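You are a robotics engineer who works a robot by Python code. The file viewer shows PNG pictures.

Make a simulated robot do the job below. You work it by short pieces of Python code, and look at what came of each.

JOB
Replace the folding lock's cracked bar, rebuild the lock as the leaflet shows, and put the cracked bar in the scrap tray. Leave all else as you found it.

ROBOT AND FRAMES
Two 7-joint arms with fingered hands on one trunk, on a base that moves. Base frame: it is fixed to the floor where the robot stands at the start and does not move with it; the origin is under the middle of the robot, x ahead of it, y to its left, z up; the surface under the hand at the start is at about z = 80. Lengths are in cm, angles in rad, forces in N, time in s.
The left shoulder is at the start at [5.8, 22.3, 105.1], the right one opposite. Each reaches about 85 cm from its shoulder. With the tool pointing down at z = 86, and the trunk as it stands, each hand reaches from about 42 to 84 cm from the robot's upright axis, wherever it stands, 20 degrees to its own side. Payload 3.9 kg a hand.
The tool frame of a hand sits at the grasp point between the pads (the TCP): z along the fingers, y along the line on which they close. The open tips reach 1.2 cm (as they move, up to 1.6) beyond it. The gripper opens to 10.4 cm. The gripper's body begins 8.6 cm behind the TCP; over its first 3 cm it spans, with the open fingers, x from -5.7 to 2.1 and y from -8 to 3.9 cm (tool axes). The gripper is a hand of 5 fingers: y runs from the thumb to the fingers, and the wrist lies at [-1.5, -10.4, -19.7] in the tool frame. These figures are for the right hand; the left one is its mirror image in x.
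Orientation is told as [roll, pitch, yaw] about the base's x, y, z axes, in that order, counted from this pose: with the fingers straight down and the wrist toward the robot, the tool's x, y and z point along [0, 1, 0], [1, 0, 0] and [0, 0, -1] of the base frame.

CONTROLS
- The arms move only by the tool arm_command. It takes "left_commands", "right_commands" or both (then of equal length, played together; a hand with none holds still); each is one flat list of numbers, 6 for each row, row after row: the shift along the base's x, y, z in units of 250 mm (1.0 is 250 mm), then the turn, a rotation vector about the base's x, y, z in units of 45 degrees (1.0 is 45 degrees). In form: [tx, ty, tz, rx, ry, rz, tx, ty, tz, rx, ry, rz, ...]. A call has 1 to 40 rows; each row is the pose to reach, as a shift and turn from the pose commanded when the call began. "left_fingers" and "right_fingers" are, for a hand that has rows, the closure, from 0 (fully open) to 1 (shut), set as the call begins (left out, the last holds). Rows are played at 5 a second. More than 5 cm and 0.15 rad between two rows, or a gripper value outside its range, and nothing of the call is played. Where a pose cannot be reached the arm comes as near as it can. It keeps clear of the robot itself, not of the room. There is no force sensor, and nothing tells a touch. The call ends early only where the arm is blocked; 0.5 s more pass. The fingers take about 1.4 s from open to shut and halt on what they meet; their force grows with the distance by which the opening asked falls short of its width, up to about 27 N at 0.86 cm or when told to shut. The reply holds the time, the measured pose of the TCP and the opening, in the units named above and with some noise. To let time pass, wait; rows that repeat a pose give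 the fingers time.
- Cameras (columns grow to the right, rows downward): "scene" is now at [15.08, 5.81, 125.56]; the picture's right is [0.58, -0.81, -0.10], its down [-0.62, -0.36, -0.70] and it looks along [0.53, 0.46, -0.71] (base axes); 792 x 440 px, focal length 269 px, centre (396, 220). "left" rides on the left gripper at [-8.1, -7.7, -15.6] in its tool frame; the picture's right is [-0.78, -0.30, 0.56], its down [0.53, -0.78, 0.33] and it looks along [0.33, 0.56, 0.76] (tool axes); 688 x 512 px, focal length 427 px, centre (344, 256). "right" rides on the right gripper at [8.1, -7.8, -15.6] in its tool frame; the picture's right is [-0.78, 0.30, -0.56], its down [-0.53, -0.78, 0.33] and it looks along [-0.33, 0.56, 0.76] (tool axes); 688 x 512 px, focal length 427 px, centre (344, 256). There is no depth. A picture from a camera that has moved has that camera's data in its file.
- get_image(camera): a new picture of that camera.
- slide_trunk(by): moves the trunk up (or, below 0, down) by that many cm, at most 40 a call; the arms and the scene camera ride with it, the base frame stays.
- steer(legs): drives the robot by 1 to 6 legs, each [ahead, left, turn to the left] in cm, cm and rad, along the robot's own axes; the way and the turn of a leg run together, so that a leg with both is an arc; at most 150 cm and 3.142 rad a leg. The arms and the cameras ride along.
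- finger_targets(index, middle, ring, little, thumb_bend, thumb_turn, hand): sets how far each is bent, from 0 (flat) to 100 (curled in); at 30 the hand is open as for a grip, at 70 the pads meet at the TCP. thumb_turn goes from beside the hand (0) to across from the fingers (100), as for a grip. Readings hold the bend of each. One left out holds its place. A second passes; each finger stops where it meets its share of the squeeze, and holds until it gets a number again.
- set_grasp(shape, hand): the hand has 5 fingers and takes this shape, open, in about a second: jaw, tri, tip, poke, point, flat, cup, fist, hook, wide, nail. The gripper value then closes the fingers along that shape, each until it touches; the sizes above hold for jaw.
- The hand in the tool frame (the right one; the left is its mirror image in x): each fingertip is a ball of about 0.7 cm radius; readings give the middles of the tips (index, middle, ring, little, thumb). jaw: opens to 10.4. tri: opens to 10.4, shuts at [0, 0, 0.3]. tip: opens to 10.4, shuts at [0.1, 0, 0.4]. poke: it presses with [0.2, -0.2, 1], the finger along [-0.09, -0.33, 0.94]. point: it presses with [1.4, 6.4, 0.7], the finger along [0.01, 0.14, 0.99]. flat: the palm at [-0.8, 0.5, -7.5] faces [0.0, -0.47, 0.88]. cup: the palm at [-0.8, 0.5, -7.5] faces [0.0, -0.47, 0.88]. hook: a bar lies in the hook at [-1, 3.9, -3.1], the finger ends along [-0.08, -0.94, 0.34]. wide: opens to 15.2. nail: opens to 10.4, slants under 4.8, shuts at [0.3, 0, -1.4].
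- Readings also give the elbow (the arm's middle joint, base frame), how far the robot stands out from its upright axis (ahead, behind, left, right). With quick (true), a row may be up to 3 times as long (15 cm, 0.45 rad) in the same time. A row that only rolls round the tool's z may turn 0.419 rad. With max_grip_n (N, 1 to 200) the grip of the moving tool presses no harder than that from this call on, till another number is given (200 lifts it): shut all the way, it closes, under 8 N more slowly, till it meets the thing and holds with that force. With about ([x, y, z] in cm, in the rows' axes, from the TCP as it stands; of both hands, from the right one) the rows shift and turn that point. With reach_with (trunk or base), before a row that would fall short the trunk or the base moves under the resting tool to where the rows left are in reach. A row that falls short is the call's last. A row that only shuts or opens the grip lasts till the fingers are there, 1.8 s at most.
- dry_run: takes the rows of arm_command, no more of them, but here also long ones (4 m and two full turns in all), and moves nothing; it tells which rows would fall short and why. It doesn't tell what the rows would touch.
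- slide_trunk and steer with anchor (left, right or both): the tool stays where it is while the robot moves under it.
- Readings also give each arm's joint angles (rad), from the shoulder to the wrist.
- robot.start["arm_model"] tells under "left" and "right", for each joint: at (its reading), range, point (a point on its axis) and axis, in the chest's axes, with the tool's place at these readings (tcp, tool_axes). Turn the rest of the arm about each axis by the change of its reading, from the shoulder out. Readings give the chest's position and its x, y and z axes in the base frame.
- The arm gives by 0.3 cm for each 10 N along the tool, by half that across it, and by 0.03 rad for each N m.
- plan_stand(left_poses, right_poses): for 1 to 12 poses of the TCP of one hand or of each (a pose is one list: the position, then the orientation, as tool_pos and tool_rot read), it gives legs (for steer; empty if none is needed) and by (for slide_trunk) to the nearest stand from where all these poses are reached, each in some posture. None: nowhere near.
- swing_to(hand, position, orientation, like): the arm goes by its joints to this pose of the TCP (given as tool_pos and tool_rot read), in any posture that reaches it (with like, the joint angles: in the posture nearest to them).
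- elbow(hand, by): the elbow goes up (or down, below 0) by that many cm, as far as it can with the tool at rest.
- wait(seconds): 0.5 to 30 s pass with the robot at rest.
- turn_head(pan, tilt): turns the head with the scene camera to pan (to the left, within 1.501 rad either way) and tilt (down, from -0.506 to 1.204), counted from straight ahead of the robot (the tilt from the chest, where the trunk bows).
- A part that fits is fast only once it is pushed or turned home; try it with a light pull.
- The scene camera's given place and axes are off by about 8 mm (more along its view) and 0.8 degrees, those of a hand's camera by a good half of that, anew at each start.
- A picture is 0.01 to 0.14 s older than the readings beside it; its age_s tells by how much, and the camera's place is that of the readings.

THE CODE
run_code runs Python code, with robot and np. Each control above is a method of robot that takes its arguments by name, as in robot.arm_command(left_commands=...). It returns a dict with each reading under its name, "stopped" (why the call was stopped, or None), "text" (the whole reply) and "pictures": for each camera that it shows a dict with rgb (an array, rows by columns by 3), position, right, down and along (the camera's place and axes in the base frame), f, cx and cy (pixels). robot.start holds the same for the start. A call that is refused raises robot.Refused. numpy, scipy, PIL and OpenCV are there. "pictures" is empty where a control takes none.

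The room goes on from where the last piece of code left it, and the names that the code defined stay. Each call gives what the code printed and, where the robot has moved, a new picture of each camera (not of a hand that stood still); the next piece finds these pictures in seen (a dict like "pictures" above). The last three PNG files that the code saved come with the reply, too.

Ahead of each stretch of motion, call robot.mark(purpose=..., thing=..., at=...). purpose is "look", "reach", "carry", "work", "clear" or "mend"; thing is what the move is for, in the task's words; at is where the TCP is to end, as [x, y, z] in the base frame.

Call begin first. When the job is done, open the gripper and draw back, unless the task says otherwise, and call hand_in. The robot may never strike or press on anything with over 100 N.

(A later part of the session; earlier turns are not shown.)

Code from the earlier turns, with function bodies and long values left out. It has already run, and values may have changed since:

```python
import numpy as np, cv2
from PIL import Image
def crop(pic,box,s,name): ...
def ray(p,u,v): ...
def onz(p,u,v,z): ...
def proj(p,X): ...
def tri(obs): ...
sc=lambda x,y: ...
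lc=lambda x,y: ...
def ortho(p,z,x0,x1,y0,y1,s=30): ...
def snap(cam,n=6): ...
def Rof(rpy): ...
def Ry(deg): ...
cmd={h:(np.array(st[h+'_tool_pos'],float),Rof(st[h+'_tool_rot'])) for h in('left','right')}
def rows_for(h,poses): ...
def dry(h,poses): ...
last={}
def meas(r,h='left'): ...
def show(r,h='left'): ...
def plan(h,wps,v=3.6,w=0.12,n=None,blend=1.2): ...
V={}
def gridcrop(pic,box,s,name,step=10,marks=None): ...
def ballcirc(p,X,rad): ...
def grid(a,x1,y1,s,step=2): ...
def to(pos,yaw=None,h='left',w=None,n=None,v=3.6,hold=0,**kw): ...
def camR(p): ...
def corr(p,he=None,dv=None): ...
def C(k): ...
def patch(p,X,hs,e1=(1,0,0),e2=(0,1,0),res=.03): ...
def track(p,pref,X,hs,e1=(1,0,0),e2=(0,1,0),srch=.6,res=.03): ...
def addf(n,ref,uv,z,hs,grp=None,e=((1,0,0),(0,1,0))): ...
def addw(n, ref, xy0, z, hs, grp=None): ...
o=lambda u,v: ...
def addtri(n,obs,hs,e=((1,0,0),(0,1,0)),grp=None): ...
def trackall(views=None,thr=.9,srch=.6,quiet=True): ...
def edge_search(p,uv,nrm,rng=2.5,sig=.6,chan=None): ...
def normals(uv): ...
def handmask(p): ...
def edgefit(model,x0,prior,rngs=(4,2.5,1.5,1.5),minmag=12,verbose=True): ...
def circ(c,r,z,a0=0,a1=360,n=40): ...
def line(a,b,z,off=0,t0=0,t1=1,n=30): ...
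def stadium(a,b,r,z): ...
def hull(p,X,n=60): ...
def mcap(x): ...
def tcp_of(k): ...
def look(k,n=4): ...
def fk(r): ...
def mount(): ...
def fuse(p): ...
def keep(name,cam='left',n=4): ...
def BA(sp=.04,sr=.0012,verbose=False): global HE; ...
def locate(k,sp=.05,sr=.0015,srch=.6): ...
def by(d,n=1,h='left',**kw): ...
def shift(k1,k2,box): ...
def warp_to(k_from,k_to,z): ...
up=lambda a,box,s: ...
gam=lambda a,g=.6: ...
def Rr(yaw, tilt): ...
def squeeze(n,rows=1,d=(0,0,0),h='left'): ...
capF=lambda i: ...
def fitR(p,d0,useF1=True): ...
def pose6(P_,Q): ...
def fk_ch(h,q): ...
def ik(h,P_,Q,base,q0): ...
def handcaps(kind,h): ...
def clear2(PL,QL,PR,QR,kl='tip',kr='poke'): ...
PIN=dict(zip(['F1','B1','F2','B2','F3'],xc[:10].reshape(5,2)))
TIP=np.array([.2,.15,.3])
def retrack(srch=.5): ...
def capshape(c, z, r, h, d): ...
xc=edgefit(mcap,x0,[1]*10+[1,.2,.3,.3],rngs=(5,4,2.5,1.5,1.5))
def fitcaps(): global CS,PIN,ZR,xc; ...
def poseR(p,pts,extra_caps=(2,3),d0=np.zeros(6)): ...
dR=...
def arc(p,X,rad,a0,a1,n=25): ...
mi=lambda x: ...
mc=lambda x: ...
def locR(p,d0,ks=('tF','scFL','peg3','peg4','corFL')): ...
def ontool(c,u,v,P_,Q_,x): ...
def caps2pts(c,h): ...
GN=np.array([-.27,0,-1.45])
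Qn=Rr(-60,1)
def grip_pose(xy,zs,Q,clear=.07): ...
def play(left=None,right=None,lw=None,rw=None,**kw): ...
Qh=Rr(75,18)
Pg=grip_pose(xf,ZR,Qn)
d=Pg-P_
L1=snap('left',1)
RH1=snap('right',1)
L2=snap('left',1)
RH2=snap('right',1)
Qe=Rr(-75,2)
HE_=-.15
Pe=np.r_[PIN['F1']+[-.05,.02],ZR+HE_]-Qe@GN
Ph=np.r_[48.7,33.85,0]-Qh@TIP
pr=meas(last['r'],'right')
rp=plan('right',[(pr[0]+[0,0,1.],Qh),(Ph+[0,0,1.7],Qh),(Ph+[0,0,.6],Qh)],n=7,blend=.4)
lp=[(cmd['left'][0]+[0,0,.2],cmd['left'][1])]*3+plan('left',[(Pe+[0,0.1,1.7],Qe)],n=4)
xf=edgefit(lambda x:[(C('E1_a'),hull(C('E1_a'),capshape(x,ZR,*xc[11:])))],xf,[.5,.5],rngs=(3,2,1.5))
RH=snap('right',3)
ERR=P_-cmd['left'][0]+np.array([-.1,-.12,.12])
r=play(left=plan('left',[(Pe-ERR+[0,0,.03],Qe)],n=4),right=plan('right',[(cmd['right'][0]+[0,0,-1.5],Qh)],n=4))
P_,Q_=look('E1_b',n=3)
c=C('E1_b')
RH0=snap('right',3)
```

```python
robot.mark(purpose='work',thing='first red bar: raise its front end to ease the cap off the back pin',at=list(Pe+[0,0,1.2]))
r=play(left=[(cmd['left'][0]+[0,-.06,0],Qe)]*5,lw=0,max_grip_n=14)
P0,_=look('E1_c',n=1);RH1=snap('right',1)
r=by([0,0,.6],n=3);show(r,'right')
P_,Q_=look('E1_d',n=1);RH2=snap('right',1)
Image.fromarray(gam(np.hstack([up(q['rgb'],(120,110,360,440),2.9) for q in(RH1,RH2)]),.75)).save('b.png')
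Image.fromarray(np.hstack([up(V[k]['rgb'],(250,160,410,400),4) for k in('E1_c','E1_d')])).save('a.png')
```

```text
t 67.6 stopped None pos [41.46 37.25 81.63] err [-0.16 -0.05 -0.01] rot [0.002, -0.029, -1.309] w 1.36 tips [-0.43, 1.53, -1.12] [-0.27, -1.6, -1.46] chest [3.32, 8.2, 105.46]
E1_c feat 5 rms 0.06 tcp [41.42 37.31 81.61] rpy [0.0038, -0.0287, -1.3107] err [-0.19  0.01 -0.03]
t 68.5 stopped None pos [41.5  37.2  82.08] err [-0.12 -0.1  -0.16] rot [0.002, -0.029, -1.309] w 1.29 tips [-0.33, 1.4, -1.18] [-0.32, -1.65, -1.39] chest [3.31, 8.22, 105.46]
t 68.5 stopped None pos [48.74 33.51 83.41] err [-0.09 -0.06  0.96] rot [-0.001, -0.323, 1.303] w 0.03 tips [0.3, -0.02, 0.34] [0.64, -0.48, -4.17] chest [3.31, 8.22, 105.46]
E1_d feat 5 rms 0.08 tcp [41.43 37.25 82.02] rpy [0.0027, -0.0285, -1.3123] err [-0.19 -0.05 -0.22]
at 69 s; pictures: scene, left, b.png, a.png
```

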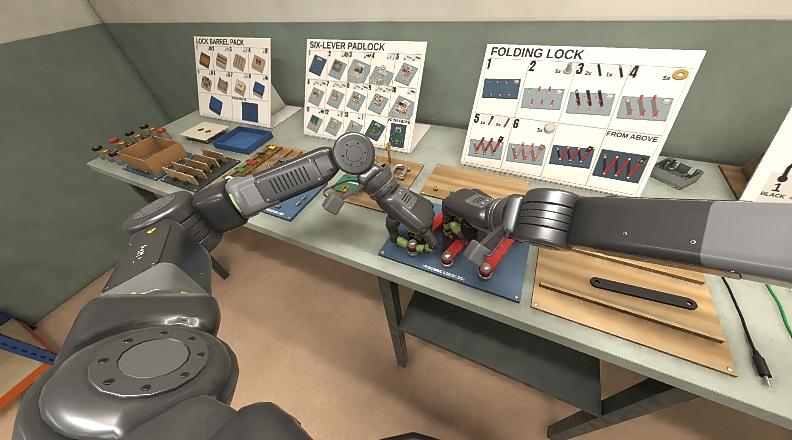

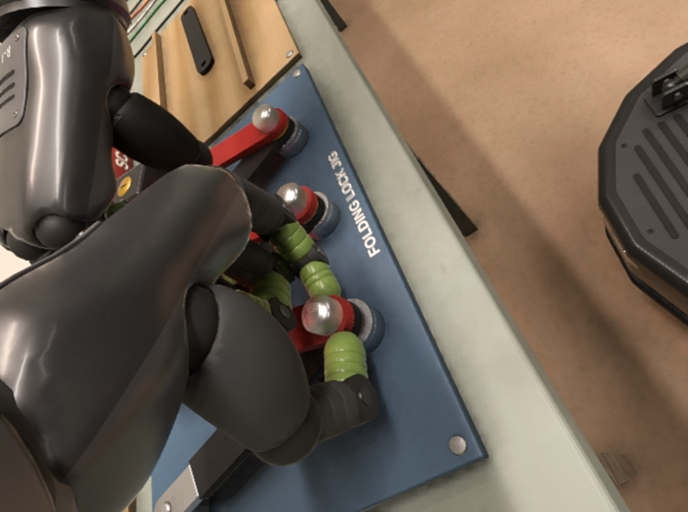

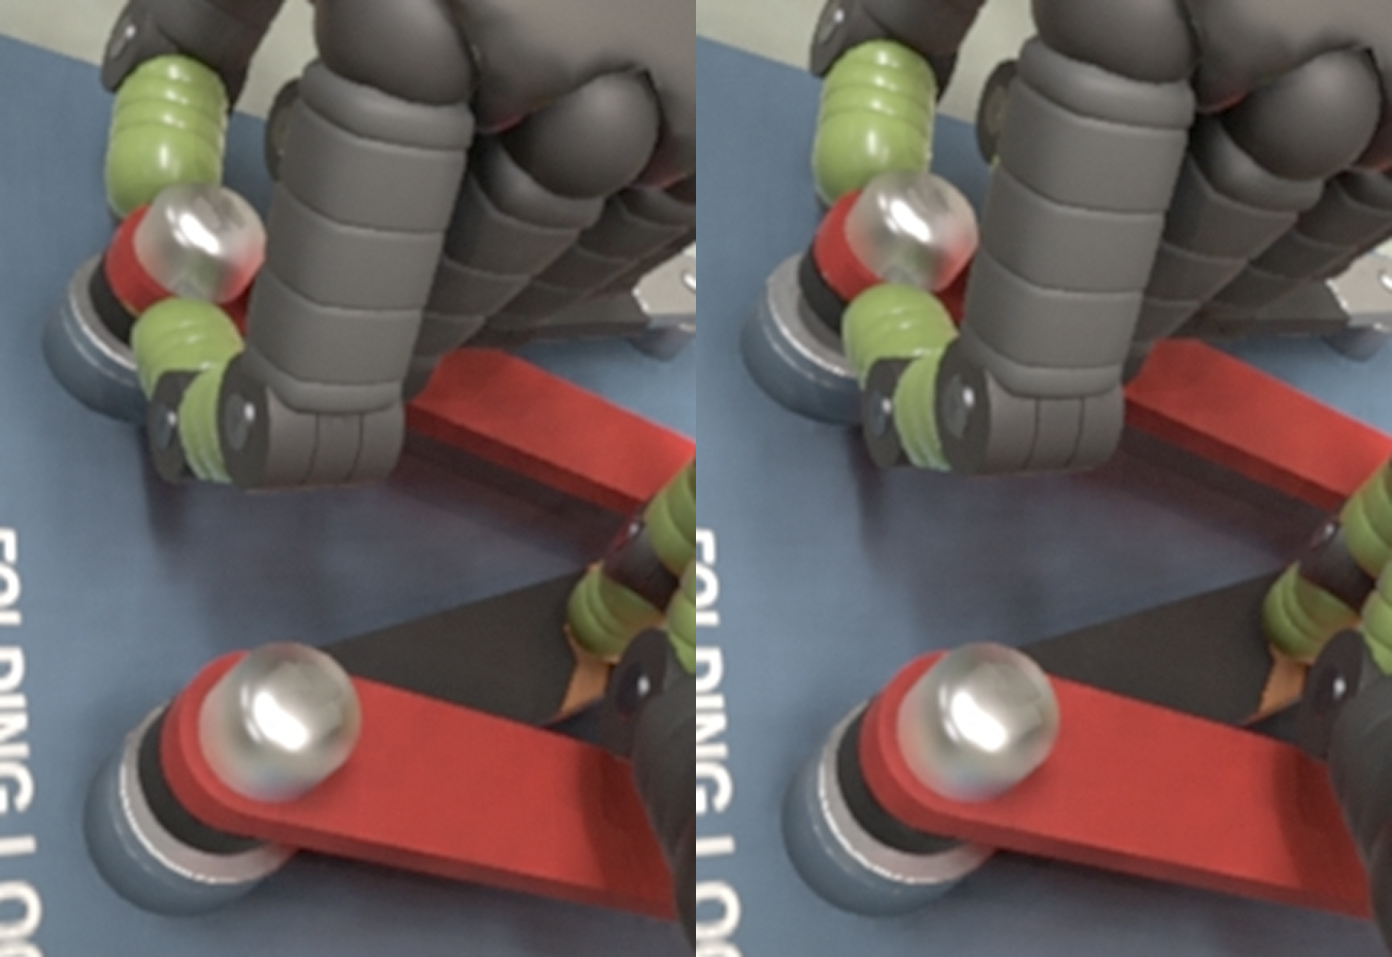

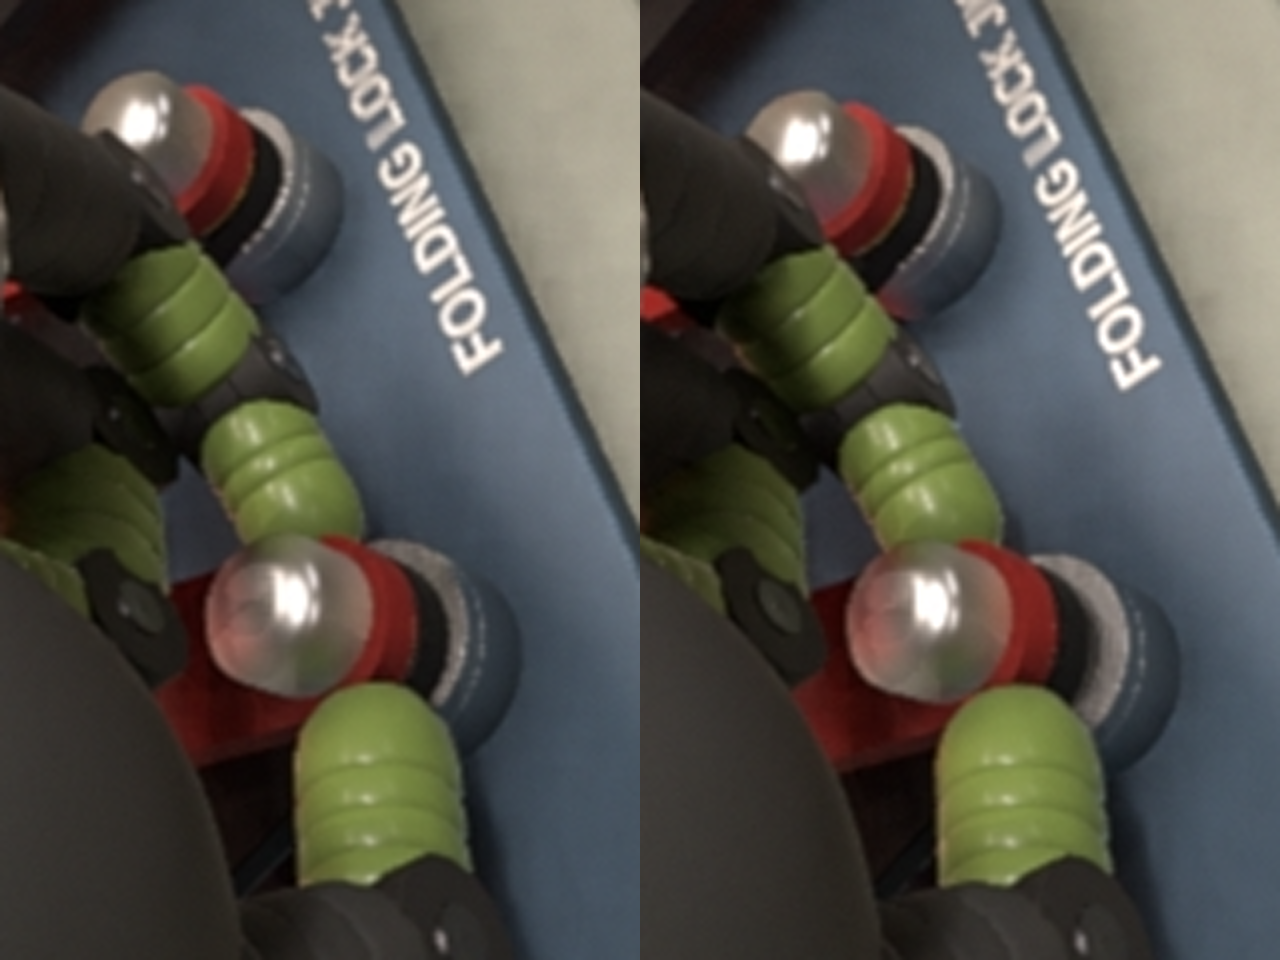

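```python
ims=[];ims2=[]
for i,k in enumerate(('E1_e','E1_f')):
    r=by([0.02,0,.45],n=2);show(r,'right')
    P_,Q_=look(k,n=1);q=snap('right',1);ims.append(q);ims2.append(V[k])
    if r['stopped']:break
Image.fromarray(gam(np.hstack([up(q['rgb'],(120,110,360,440),2.9) for q in ims]),.75)).save('b.png')
Image.fromarray(np.hstack([up(q['rgb'],(140,160,410,512),2.7) for q in ims2])).save('a.png')
```

```text
t 69.4 stopped None pos [41.52 37.16 82.55] err [-0.12 -0.14 -0.14] rot [0.002, -0.031, -1.309] w 1.24 tips [-0.33, 1.4, -1.18] [-0.32, -1.65, -1.39] chest [3.33, 8.26, 105.46]
t 69.4 stopped None pos [48.74 33.65 83.38] err [-0.09  0.08  0.93] rot [-0.003, -0.325, 1.302] w 0.03 tips [0.28, -0.32, 0.18] [0.56, -0.3, -4.11] chest [3.33, 8.26, 105.46]
E1_e feat 5 rms 0.1 tcp [41.49 37.18 82.45] rpy [0.003, -0.0293, -1.3101] err [-0.15 -0.12 -0.23]
t 70.4 stopped None pos [41.6  37.18 83.02] err [-0.06 -0.12 -0.12] rot [0.002, -0.031, -1.309] w 1.24 tips [-0.33, 1.4, -1.18] [-0.34, -1.78, -1.35] chest [3.29, 8.21, 105.47]
t 70.4 stopped None pos [48.84 33.5  83.38] err [ 0.01 -0.07  0.93] rot [-0.003, -0.327, 1.302] w 0.03 tips [0.16, 0.07, 0.32] [0.56, -0.3, -4.11] chest [3.29, 8.21, 105.47]
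E1_f feat 5 rms 0.09 tcp [41.59 37.14 82.92] rpy [0.0012, -0.03, -1.3108] err [-0.07 -0.17 -0.22]
at 70 s; pictures: scene, left, b.png, a.png
```

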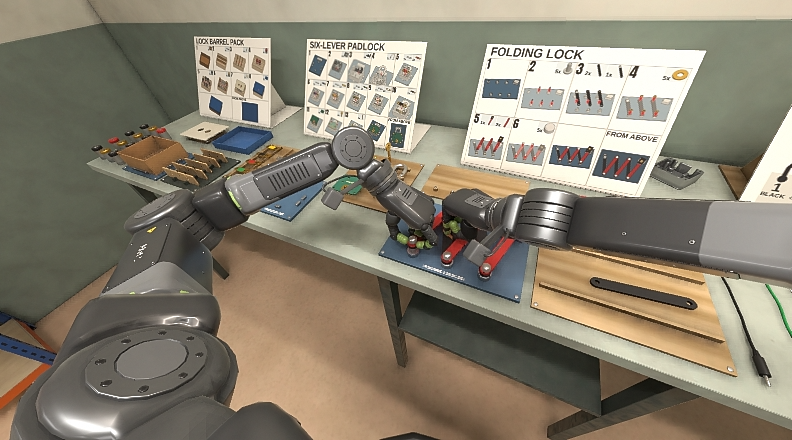

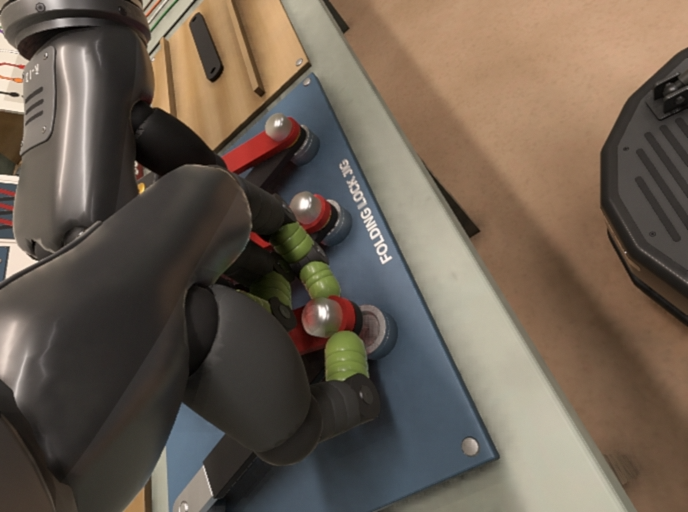

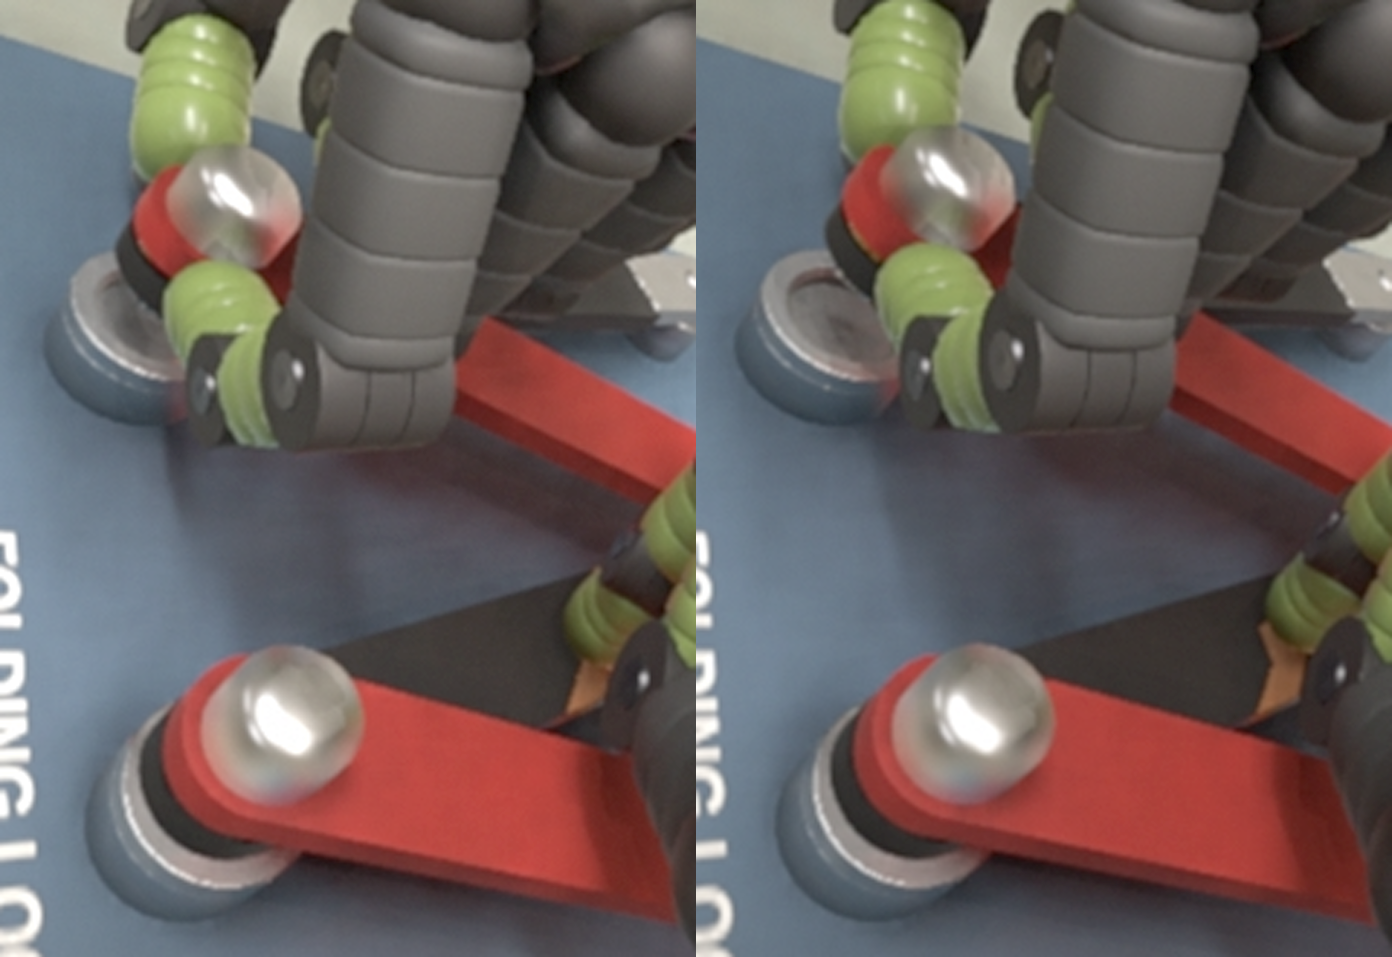

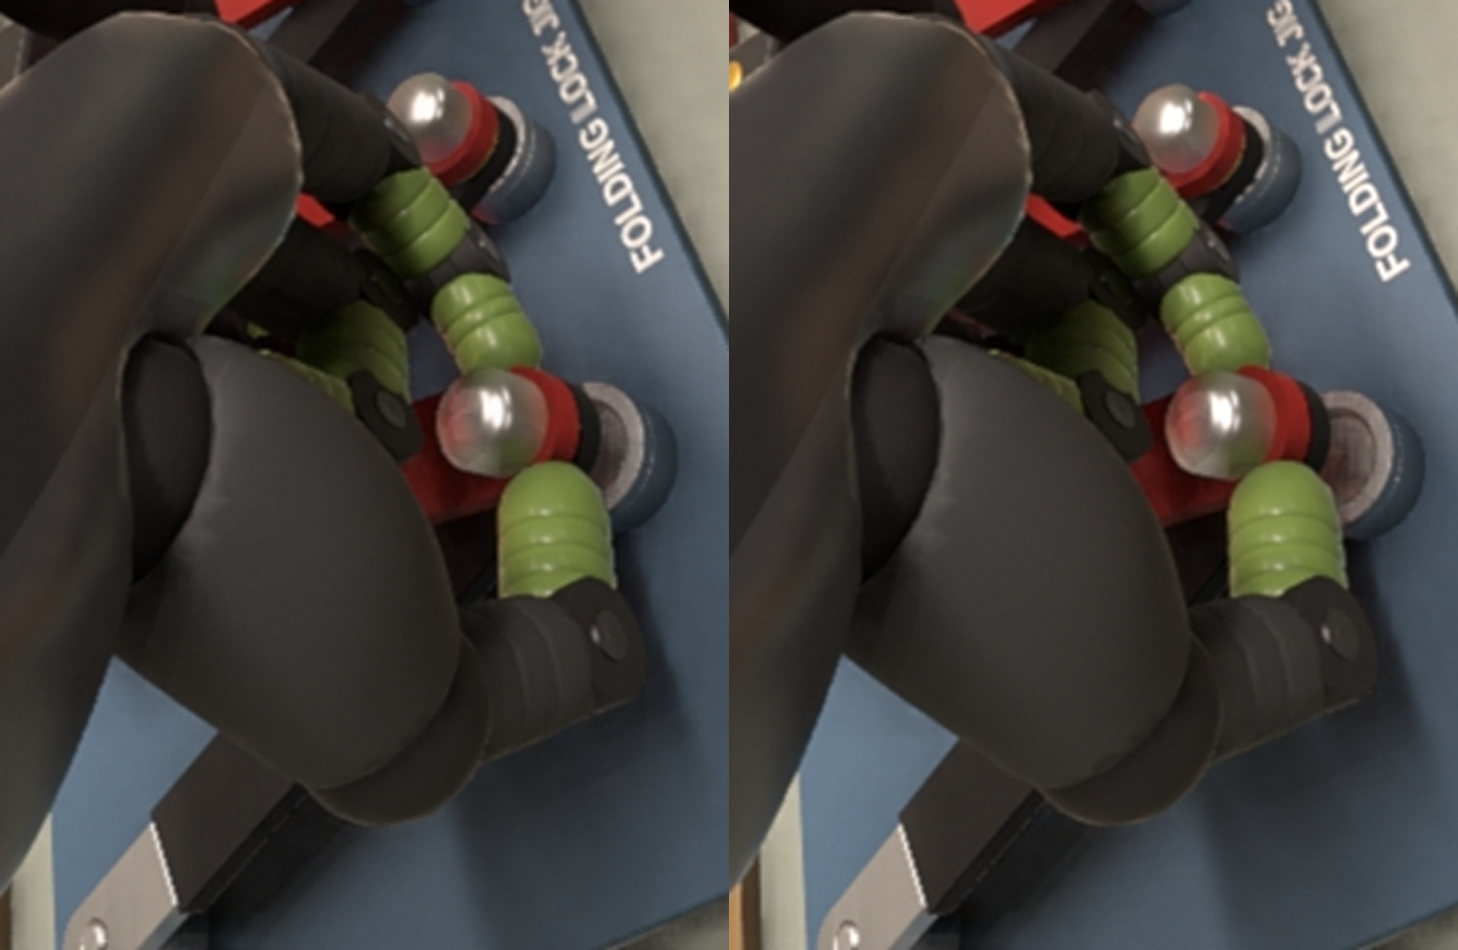

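```python
ims=[];ims2=[]
for i,k in enumerate(('E1_g','E1_h')):
    r=by([0.04,.08,.5],n=2);show(r,'right')
    P_,Q_=look(k,n=1);q=snap('right',1);ims.append(q);ims2.append(V[k])
    if r['stopped'] or (P_-cmd['left'][0])[2]<-.33:break
Image.fromarray(gam(np.hstack([up(q['rgb'],(120,80,400,440),2.5) for q in ims]),.75)).save('b.png')
Image.fromarray(np.hstack([up(q['rgb'],(140,160,410,512),2.7) for q in ims2])).save('a.png')
S3=snap('scene',4);Image.fromarray(up(S3['rgb'],(370,180,540,300),7)).save('c.png')
```

```text
t 71.2 stopped None pos [41.58 37.27 83.36] err [-0.12 -0.11 -0.28] rot [0.004, -0.031, -1.309] w 1.24 tips [-0.33, 1.4, -1.18] [-0.34, -1.78, -1.35] chest [3.32, 8.24, 105.46]
t 71.2 stopped None pos [48.83 33.54 83.37] err [-0.   -0.03  0.92] rot [-0.003, -0.325, 1.302] w 0.03 tips [0.16, 0.07, 0.32] [0.56, -0.3, -4.11] chest [3.32, 8.24, 105.46]
E1_g feat 4 rms 0.04 tcp [41.56 37.27 83.44] rpy [0.003, -0.0304, -1.3107] err [-0.14 -0.11 -0.2 ]
t 72.5 stopped None pos [41.55 37.35 83.87] err [-0.19 -0.11 -0.27] rot [0.002, -0.031, -1.309] w 1.24 tips [-0.33, 1.4, -1.18] [-0.34, -1.78, -1.35] chest [3.35, 8.27, 105.46]
t 72.5 stopped None pos [48.78 33.68 83.29] err [-0.05  0.11  0.84] rot [-0.001, -0.327, 1.302] w 0.03 tips [0.21, -0.06, 0.27] [0.56, -0.3, -4.11] chest [3.35, 8.27, 105.46]
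E1_h feat 4 rms 0.03 tcp [41.57 37.36 83.88] rpy [0.0016, -0.03, -1.3106] err [-0.16 -0.11 -0.26]
at 73 s; pictures: scene, left, b.png, a.png, c.png
```

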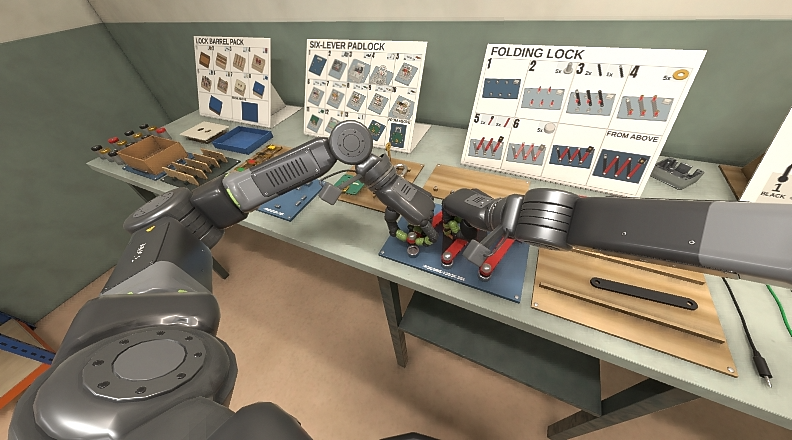

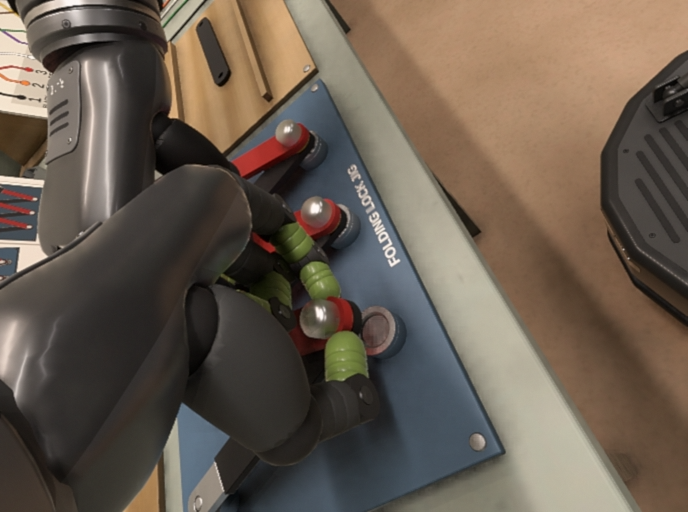

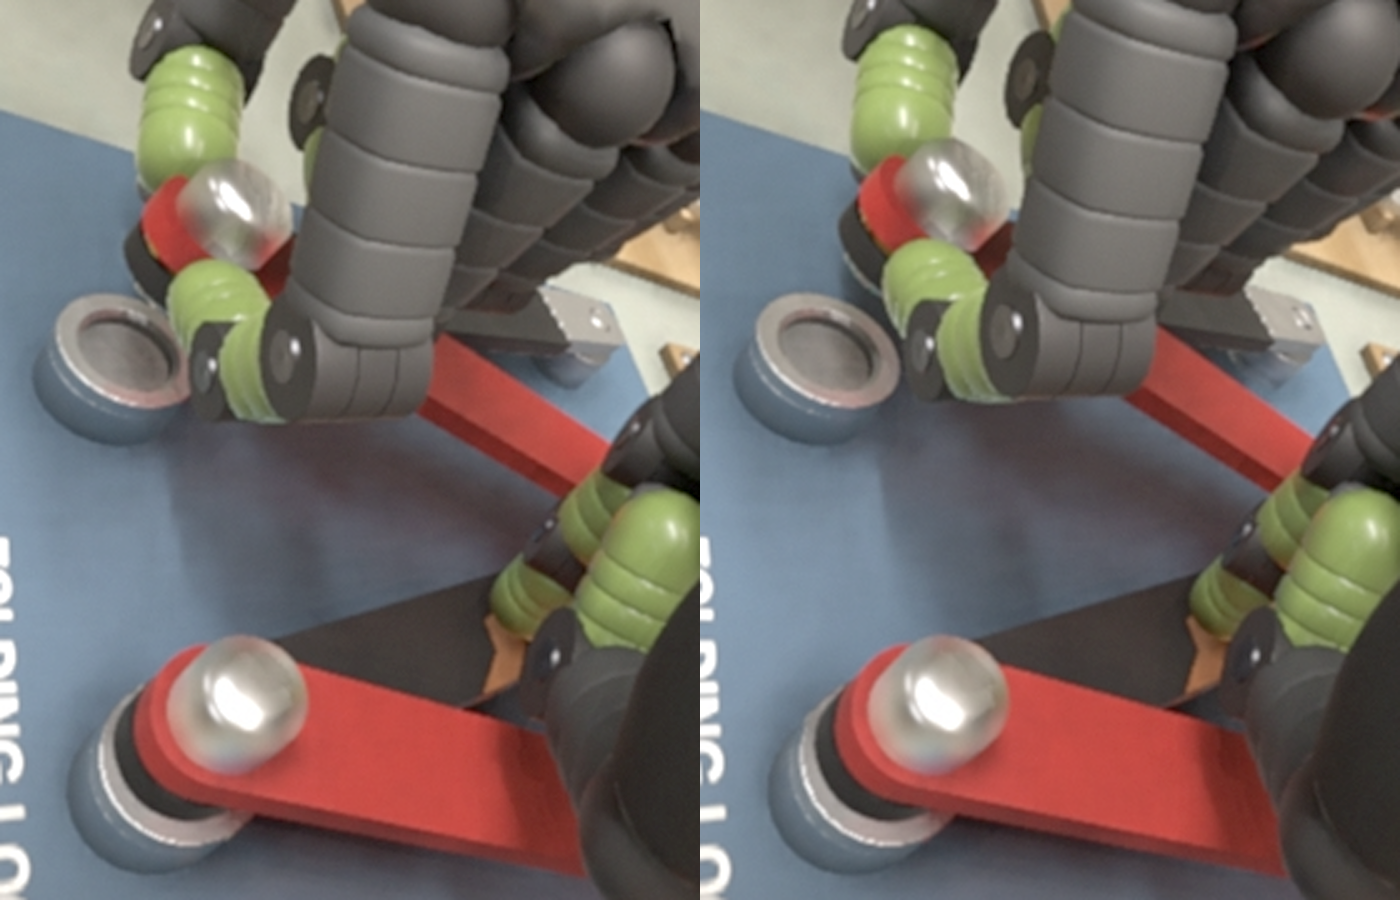

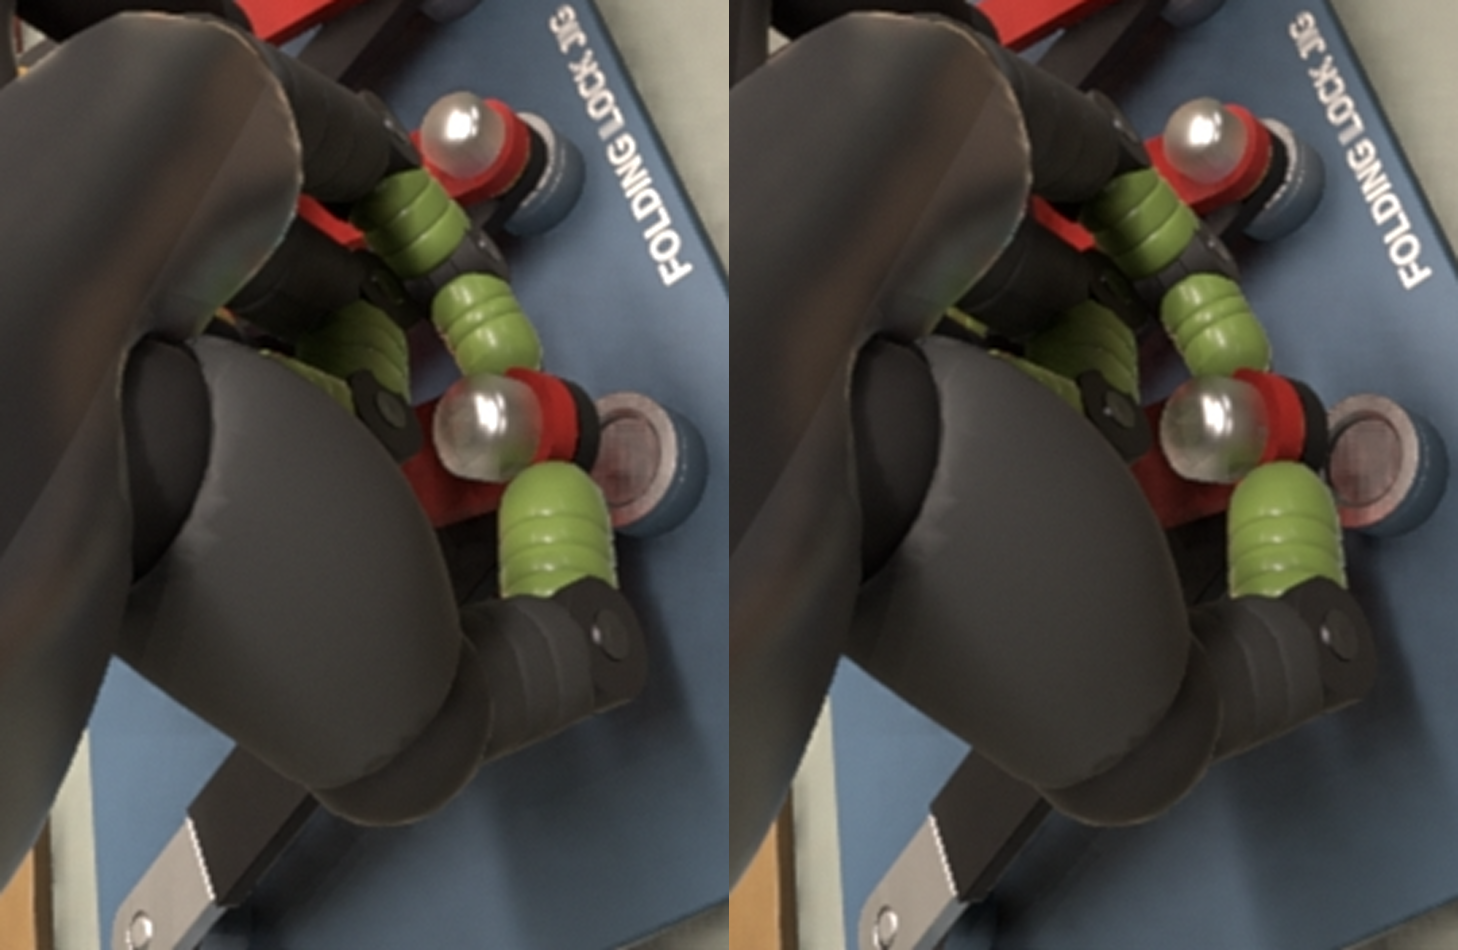

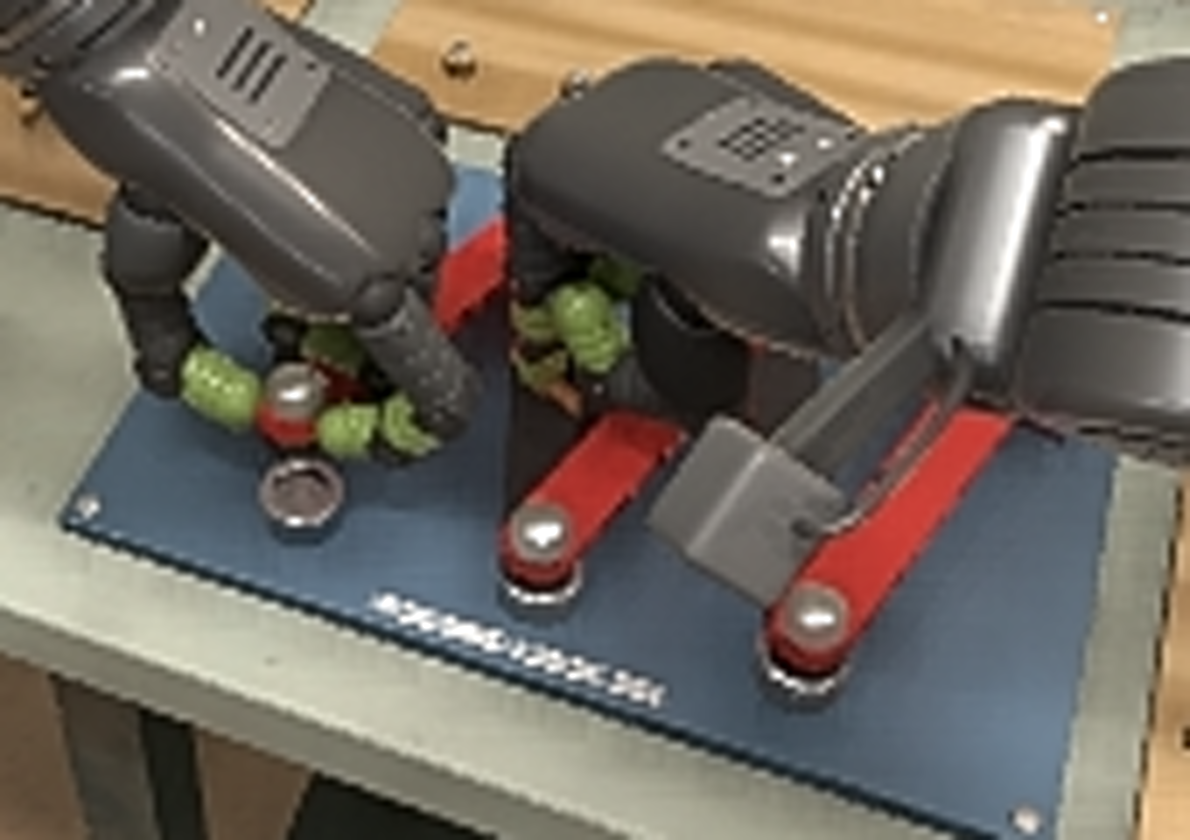

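```python
c=C('E1_h');ZN=ZR-1.03
xn=edgefit(lambda x:[(c,proj(c,circ(x[:2],x[2],ZN,150,330))),(c,proj(c,circ(x[:2],x[3],ZN,150,330)))],[*PIN['F1'],.9,1.3],[.3,.3,.2,.2],rngs=(3,2,1.5),minmag=6)
gridcrop(c,(290,280,420,380),8,'c.png',marks=[(proj(c,circ(xn[:2],xn[2],ZN)),(0,255,255)),(proj(c,circ(xn[:2],xn[3],ZN)),(0,255,255))])
robot.mark(purpose='work',thing='first red bar: lower its front end back into the nest',at=[41.42,37.28,81.6])
r=by([-.1,-.06,-1.75],n=4)
P_,Q_=look('E1_i',n=1);c=C('E1_i')
x=edgefit(lambda x:[(c,hull(c,capshape(x[:2],ZR+P_[2]-81.58,*xc[11:])))],PIN['F1'],[.5,.5],rngs=(4,3,2,1.5))
gridcrop(c,(290,280,420,380),8,'a.png',marks=[(hull(c,capshape(x,ZR+P_[2]-81.58,*xc[11:])),(0,255,255))])
```

```text
fit [41.181, 37.197, 0.874, 1.167] sd [0.008, 0.007, 0.008, 0.008] n 70 mad px 0.11
t 73.9 stopped None pos [41.43 37.29 82.25] err [-0.21 -0.11 -0.14] rot [0.002, -0.031, -1.309] w 1.26 tips [-0.33, 1.4, -1.18] [-0.33, -1.7, -1.47] chest [3.35, 8.27, 105.46]
E1_i feat 6 rms 0.11 tcp [41.42 37.27 82.13] rpy [0.0042, -0.0309, -1.3105] err [-0.21 -0.14 -0.26]
fit [41.32, 37.34] sd [0.004, 0.006] n 43 mad px 0.2
at 74 s; pictures: scene, left, c.png, a.png
```

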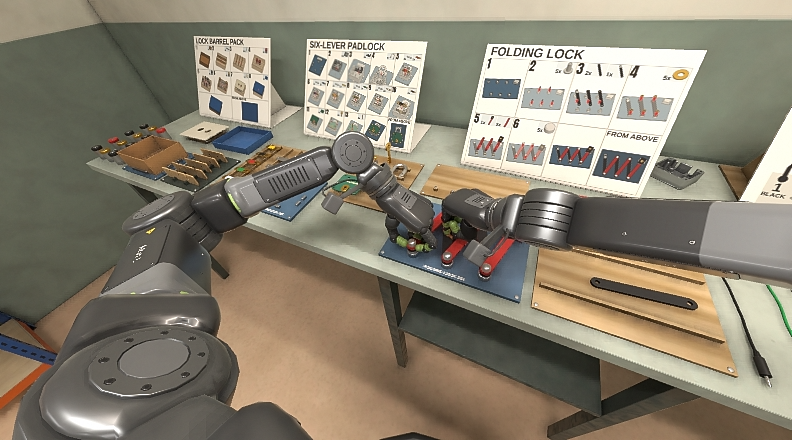

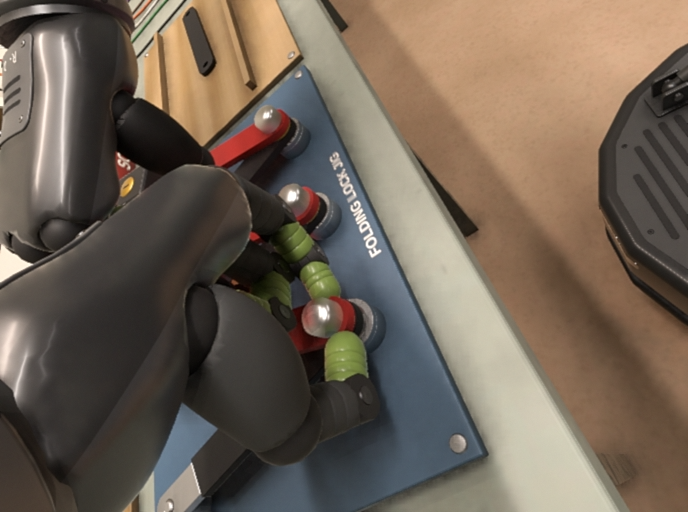

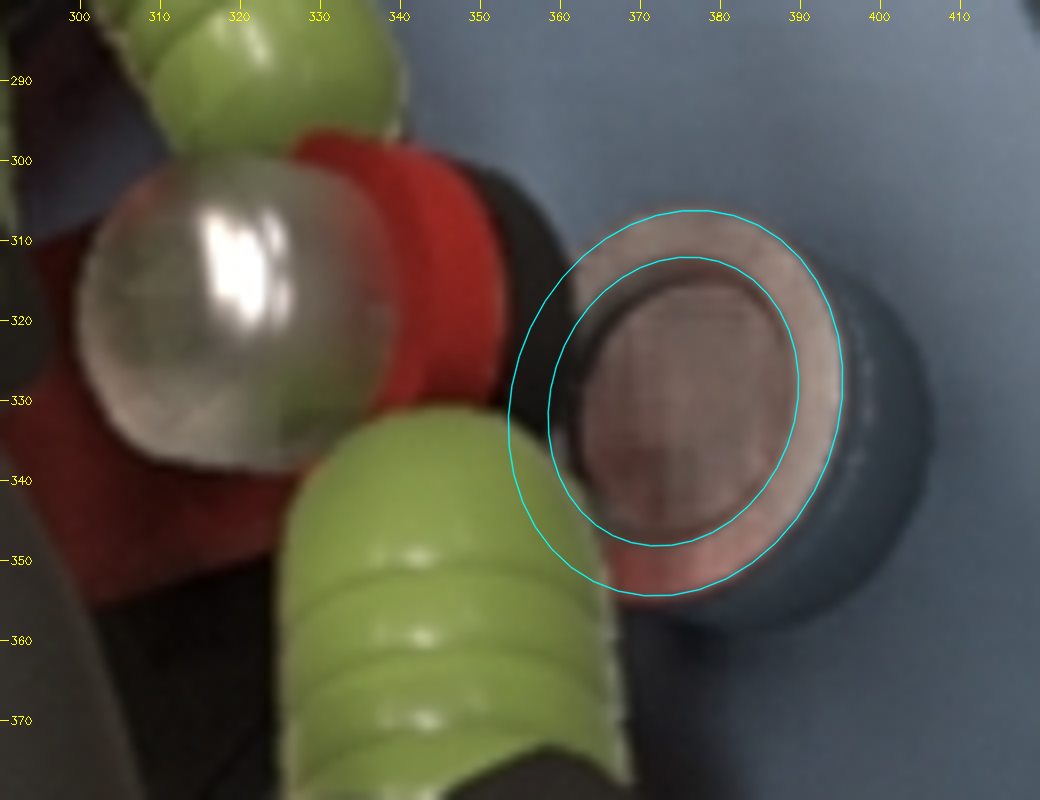

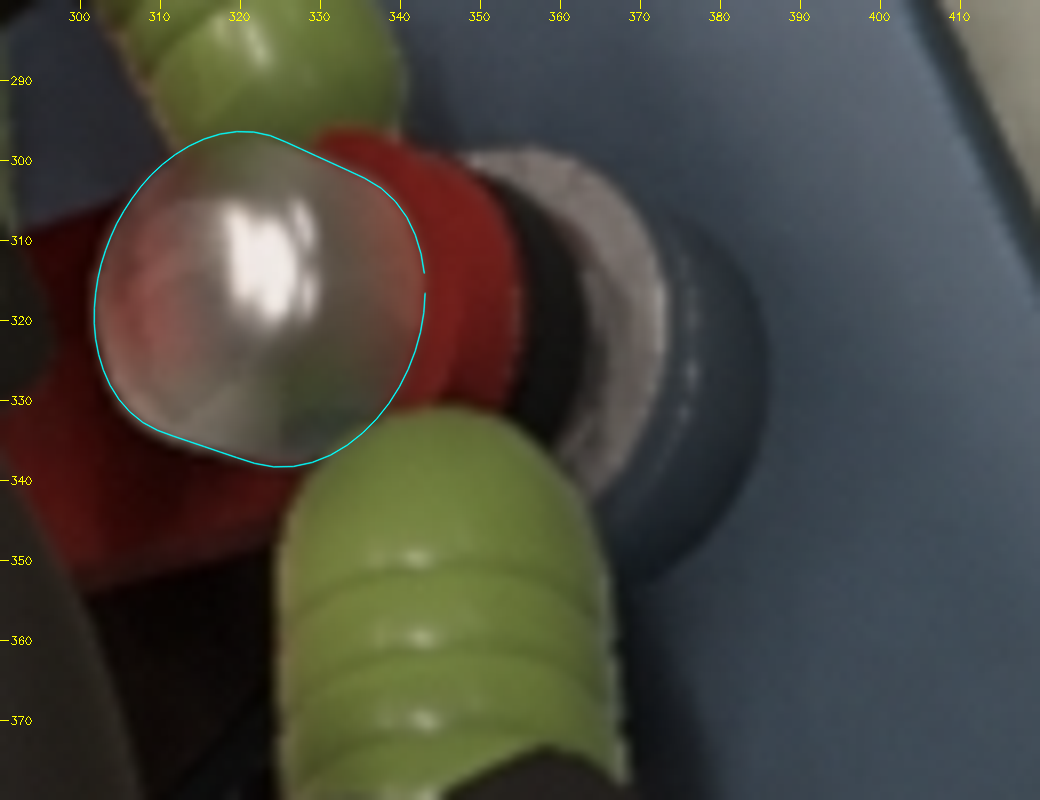

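```python
p0,Q=cmd['left']
r=play(left=[(p0+[-.03,-.13,-.15],Q),(p0+[-.03,-.13,-.45],Q),(p0+[-.03,-.13,-.62],Q)])
L1=snap('left',1)
robot.mark(purpose='reach',thing='cap on the back pin of the first red bar',at=[54.6,37,82.5])
p0,Q=cmd['left'];pr=cmd['right'][0]
Qb=Rr(-45,1);Pb=grip_pose(PIN['B1'],ZR,Qb)
Pw=np.array([47.5,29.5,87.5])
print('clear',clear2(Pb,Qb,Pw,Qh,'nail'),clear2(Pb+[-3,3,4],Qb,Pw,Qh,'nail'))
r=play(left=[(p0,Q)]*3+plan('left',[(p0+[0,0,3.4],Q)],n=3),right=[cmd['right']]*2+plan('right',[(pr+[0,0,4],Qh)],n=4),lw=3.1)
P_,Q_=look('E1_j',n=3);c=C('E1_j')
x=edgefit(lambda x:[(c,hull(c,capshape(x[:2],ZR,*xc[11:])))],PIN['F1'],[.5,.5],rngs=(4,3,2,1.5))
gridcrop(c,(290,180,440,380),5,'a.png',marks=[(hull(c,capF(0)),(0,255,255)),(hull(c,capF(2)),(0,255,255))])
```

```text
t 75.2 stopped None pos [41.36 37.02 81.68] err [-0.25 -0.25 -0.09] rot [0.002, -0.031, -1.309] w 1.26 tips [-0.33, 1.4, -1.18] [-0.46, -1.77, -1.38] chest [3.33, 8.19, 105.47]
clear 4.42087868718586 5.471388582855736
t 78.4 stopped None pos [41.55 37.01 84.95] err [-0.06 -0.26 -0.22] rot [0.002, -0.031, -1.309] w 3.1 tips [-0.17, 2.3, -1.43] [-0.28, -2.33, -1.52] chest [3.25, 8.37, 106.01]
t 78.4 stopped None pos [48.83 33.49 86.16] err [-0.   -0.08 -0.29] rot [-0.003, -0.31, 1.306] w 0.03 tips [0.22, 0.01, 0.3] [0.59, -0.28, -4.15] chest [3.25, 8.37, 106.01]
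E1_j feat 5 rms 0.09 tcp [41.54 37.11 84.87] rpy [0.001, -0.0293, -1.3107] err [-0.07 -0.16 -0.3 ]
fit [41.336, 37.137] sd [0.004, 0.004] n 60 mad px 0.12
at 78 s; pictures: scene, right, left, a.png
```

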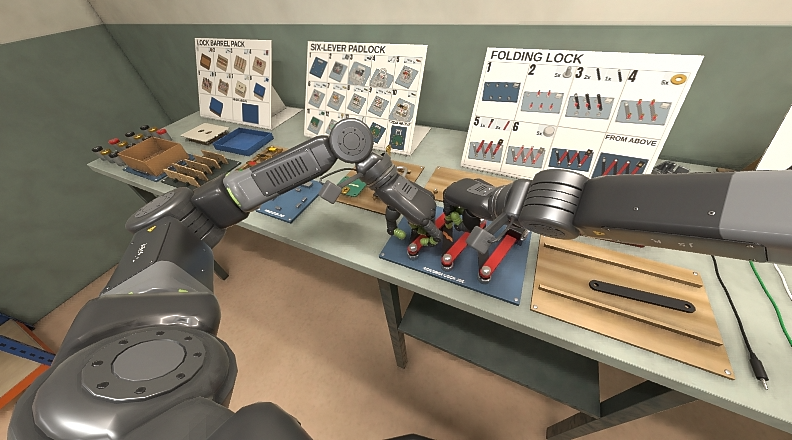

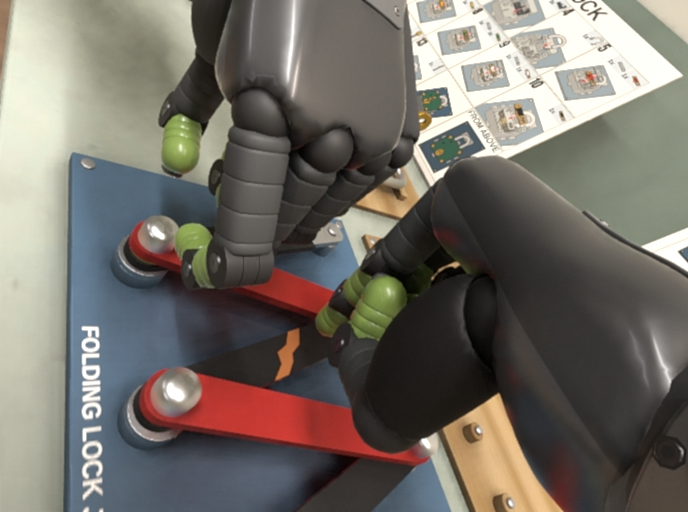

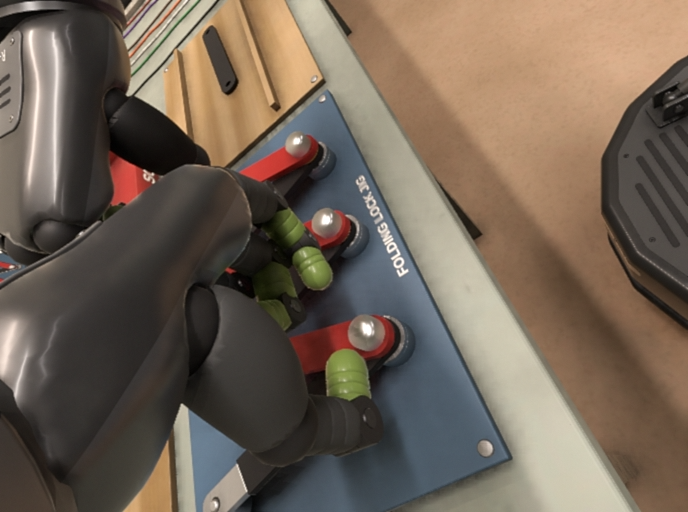

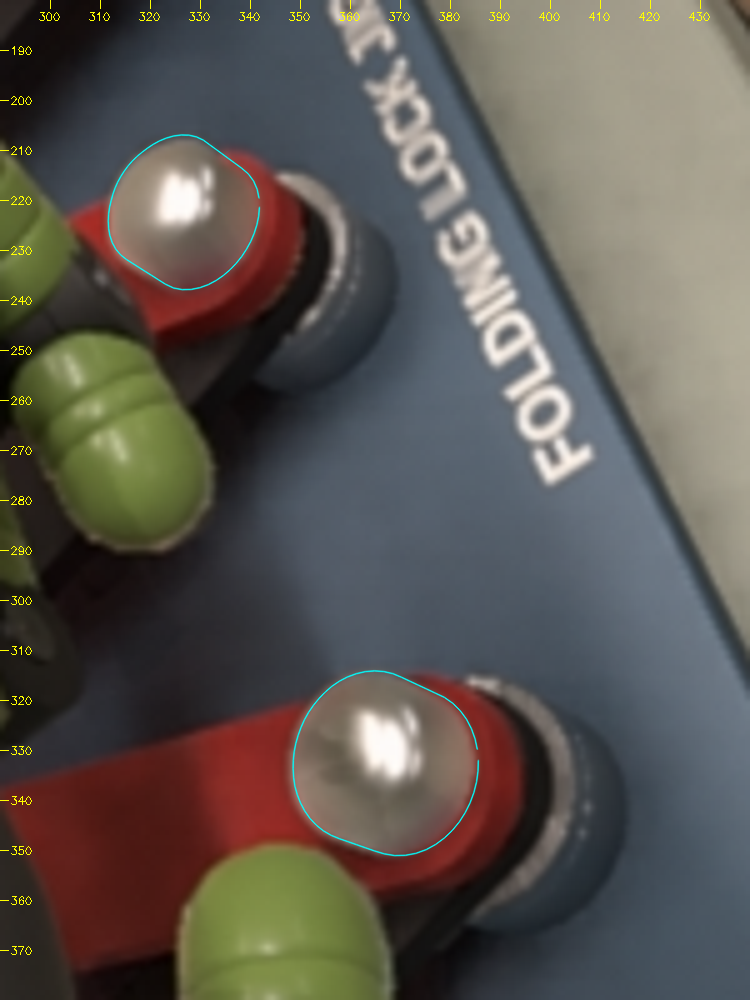

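```python
Qb=Rr(-30,1);Pb=grip_pose(PIN['B1'],ZR,Qb);Pw=np.array([49,25,88.5])
ERR=np.array([-.05,-.1,-.25])
lp=plan('left',[(cmd['left'][0]+[1,2.5,1.5],Rr(-68,2)),([51,39.5,86.8],Rr(-35,1)),(Pb-ERR+[0,0,1.5],Qb)],w=.13)
rp=plan('right',[(Pw,Qh)],n=5)
print(len(lp),min(clear2(a[0],a[1],*(rp[min(i,len(rp)-1)]),'nail') for i,a in enumerate(lp)))
r=play(left=lp,right=rp,lw=2.7)
P_,Q_=look('B1_a',n=4);c=C('B1_a')
x=edgefit(lambda x:[(c,hull(c,capshape(x[:2],ZR,*xc[11:])))],PIN['B1'],[.5,.5],rngs=(4,3,2,1.5));print(PIN['B1'])
gridcrop(c,(290,240,440,400),6,'a.png',marks=[(hull(c,capF(1)),(0,255,255))])
```

```text
9 1.5393330305359174
t 80.6 stopped None pos [54.29 37.16 84.03] err [-0.27 -0.04 -0.18] rot [0.002, -0.012, -0.527] w 2.68 tips [-0.13, 1.91, -1.28] [-0.25, -2.12, -1.48] chest [3.56, 8.36, 105.61]
t 80.6 stopped None pos [48.93 24.82 88.1 ] err [-0.07 -0.18 -0.4 ] rot [-0.003, -0.31, 1.306] w 0.03 tips [0.22, 0.01, 0.3] [0.59, -0.28, -4.15] chest [3.56, 8.36, 105.61]
B1_a feat 4 rms 0.11 tcp [54.24 37.05 83.95] rpy [0.0015, -0.0106, -0.5266] err [-0.32 -0.15 -0.26]
fit [54.391, 36.957] sd [0.005, 0.005] n 42 mad px 0.14
[54.36 36.88]
at 81 s; pictures: scene, right, left, a.png
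```

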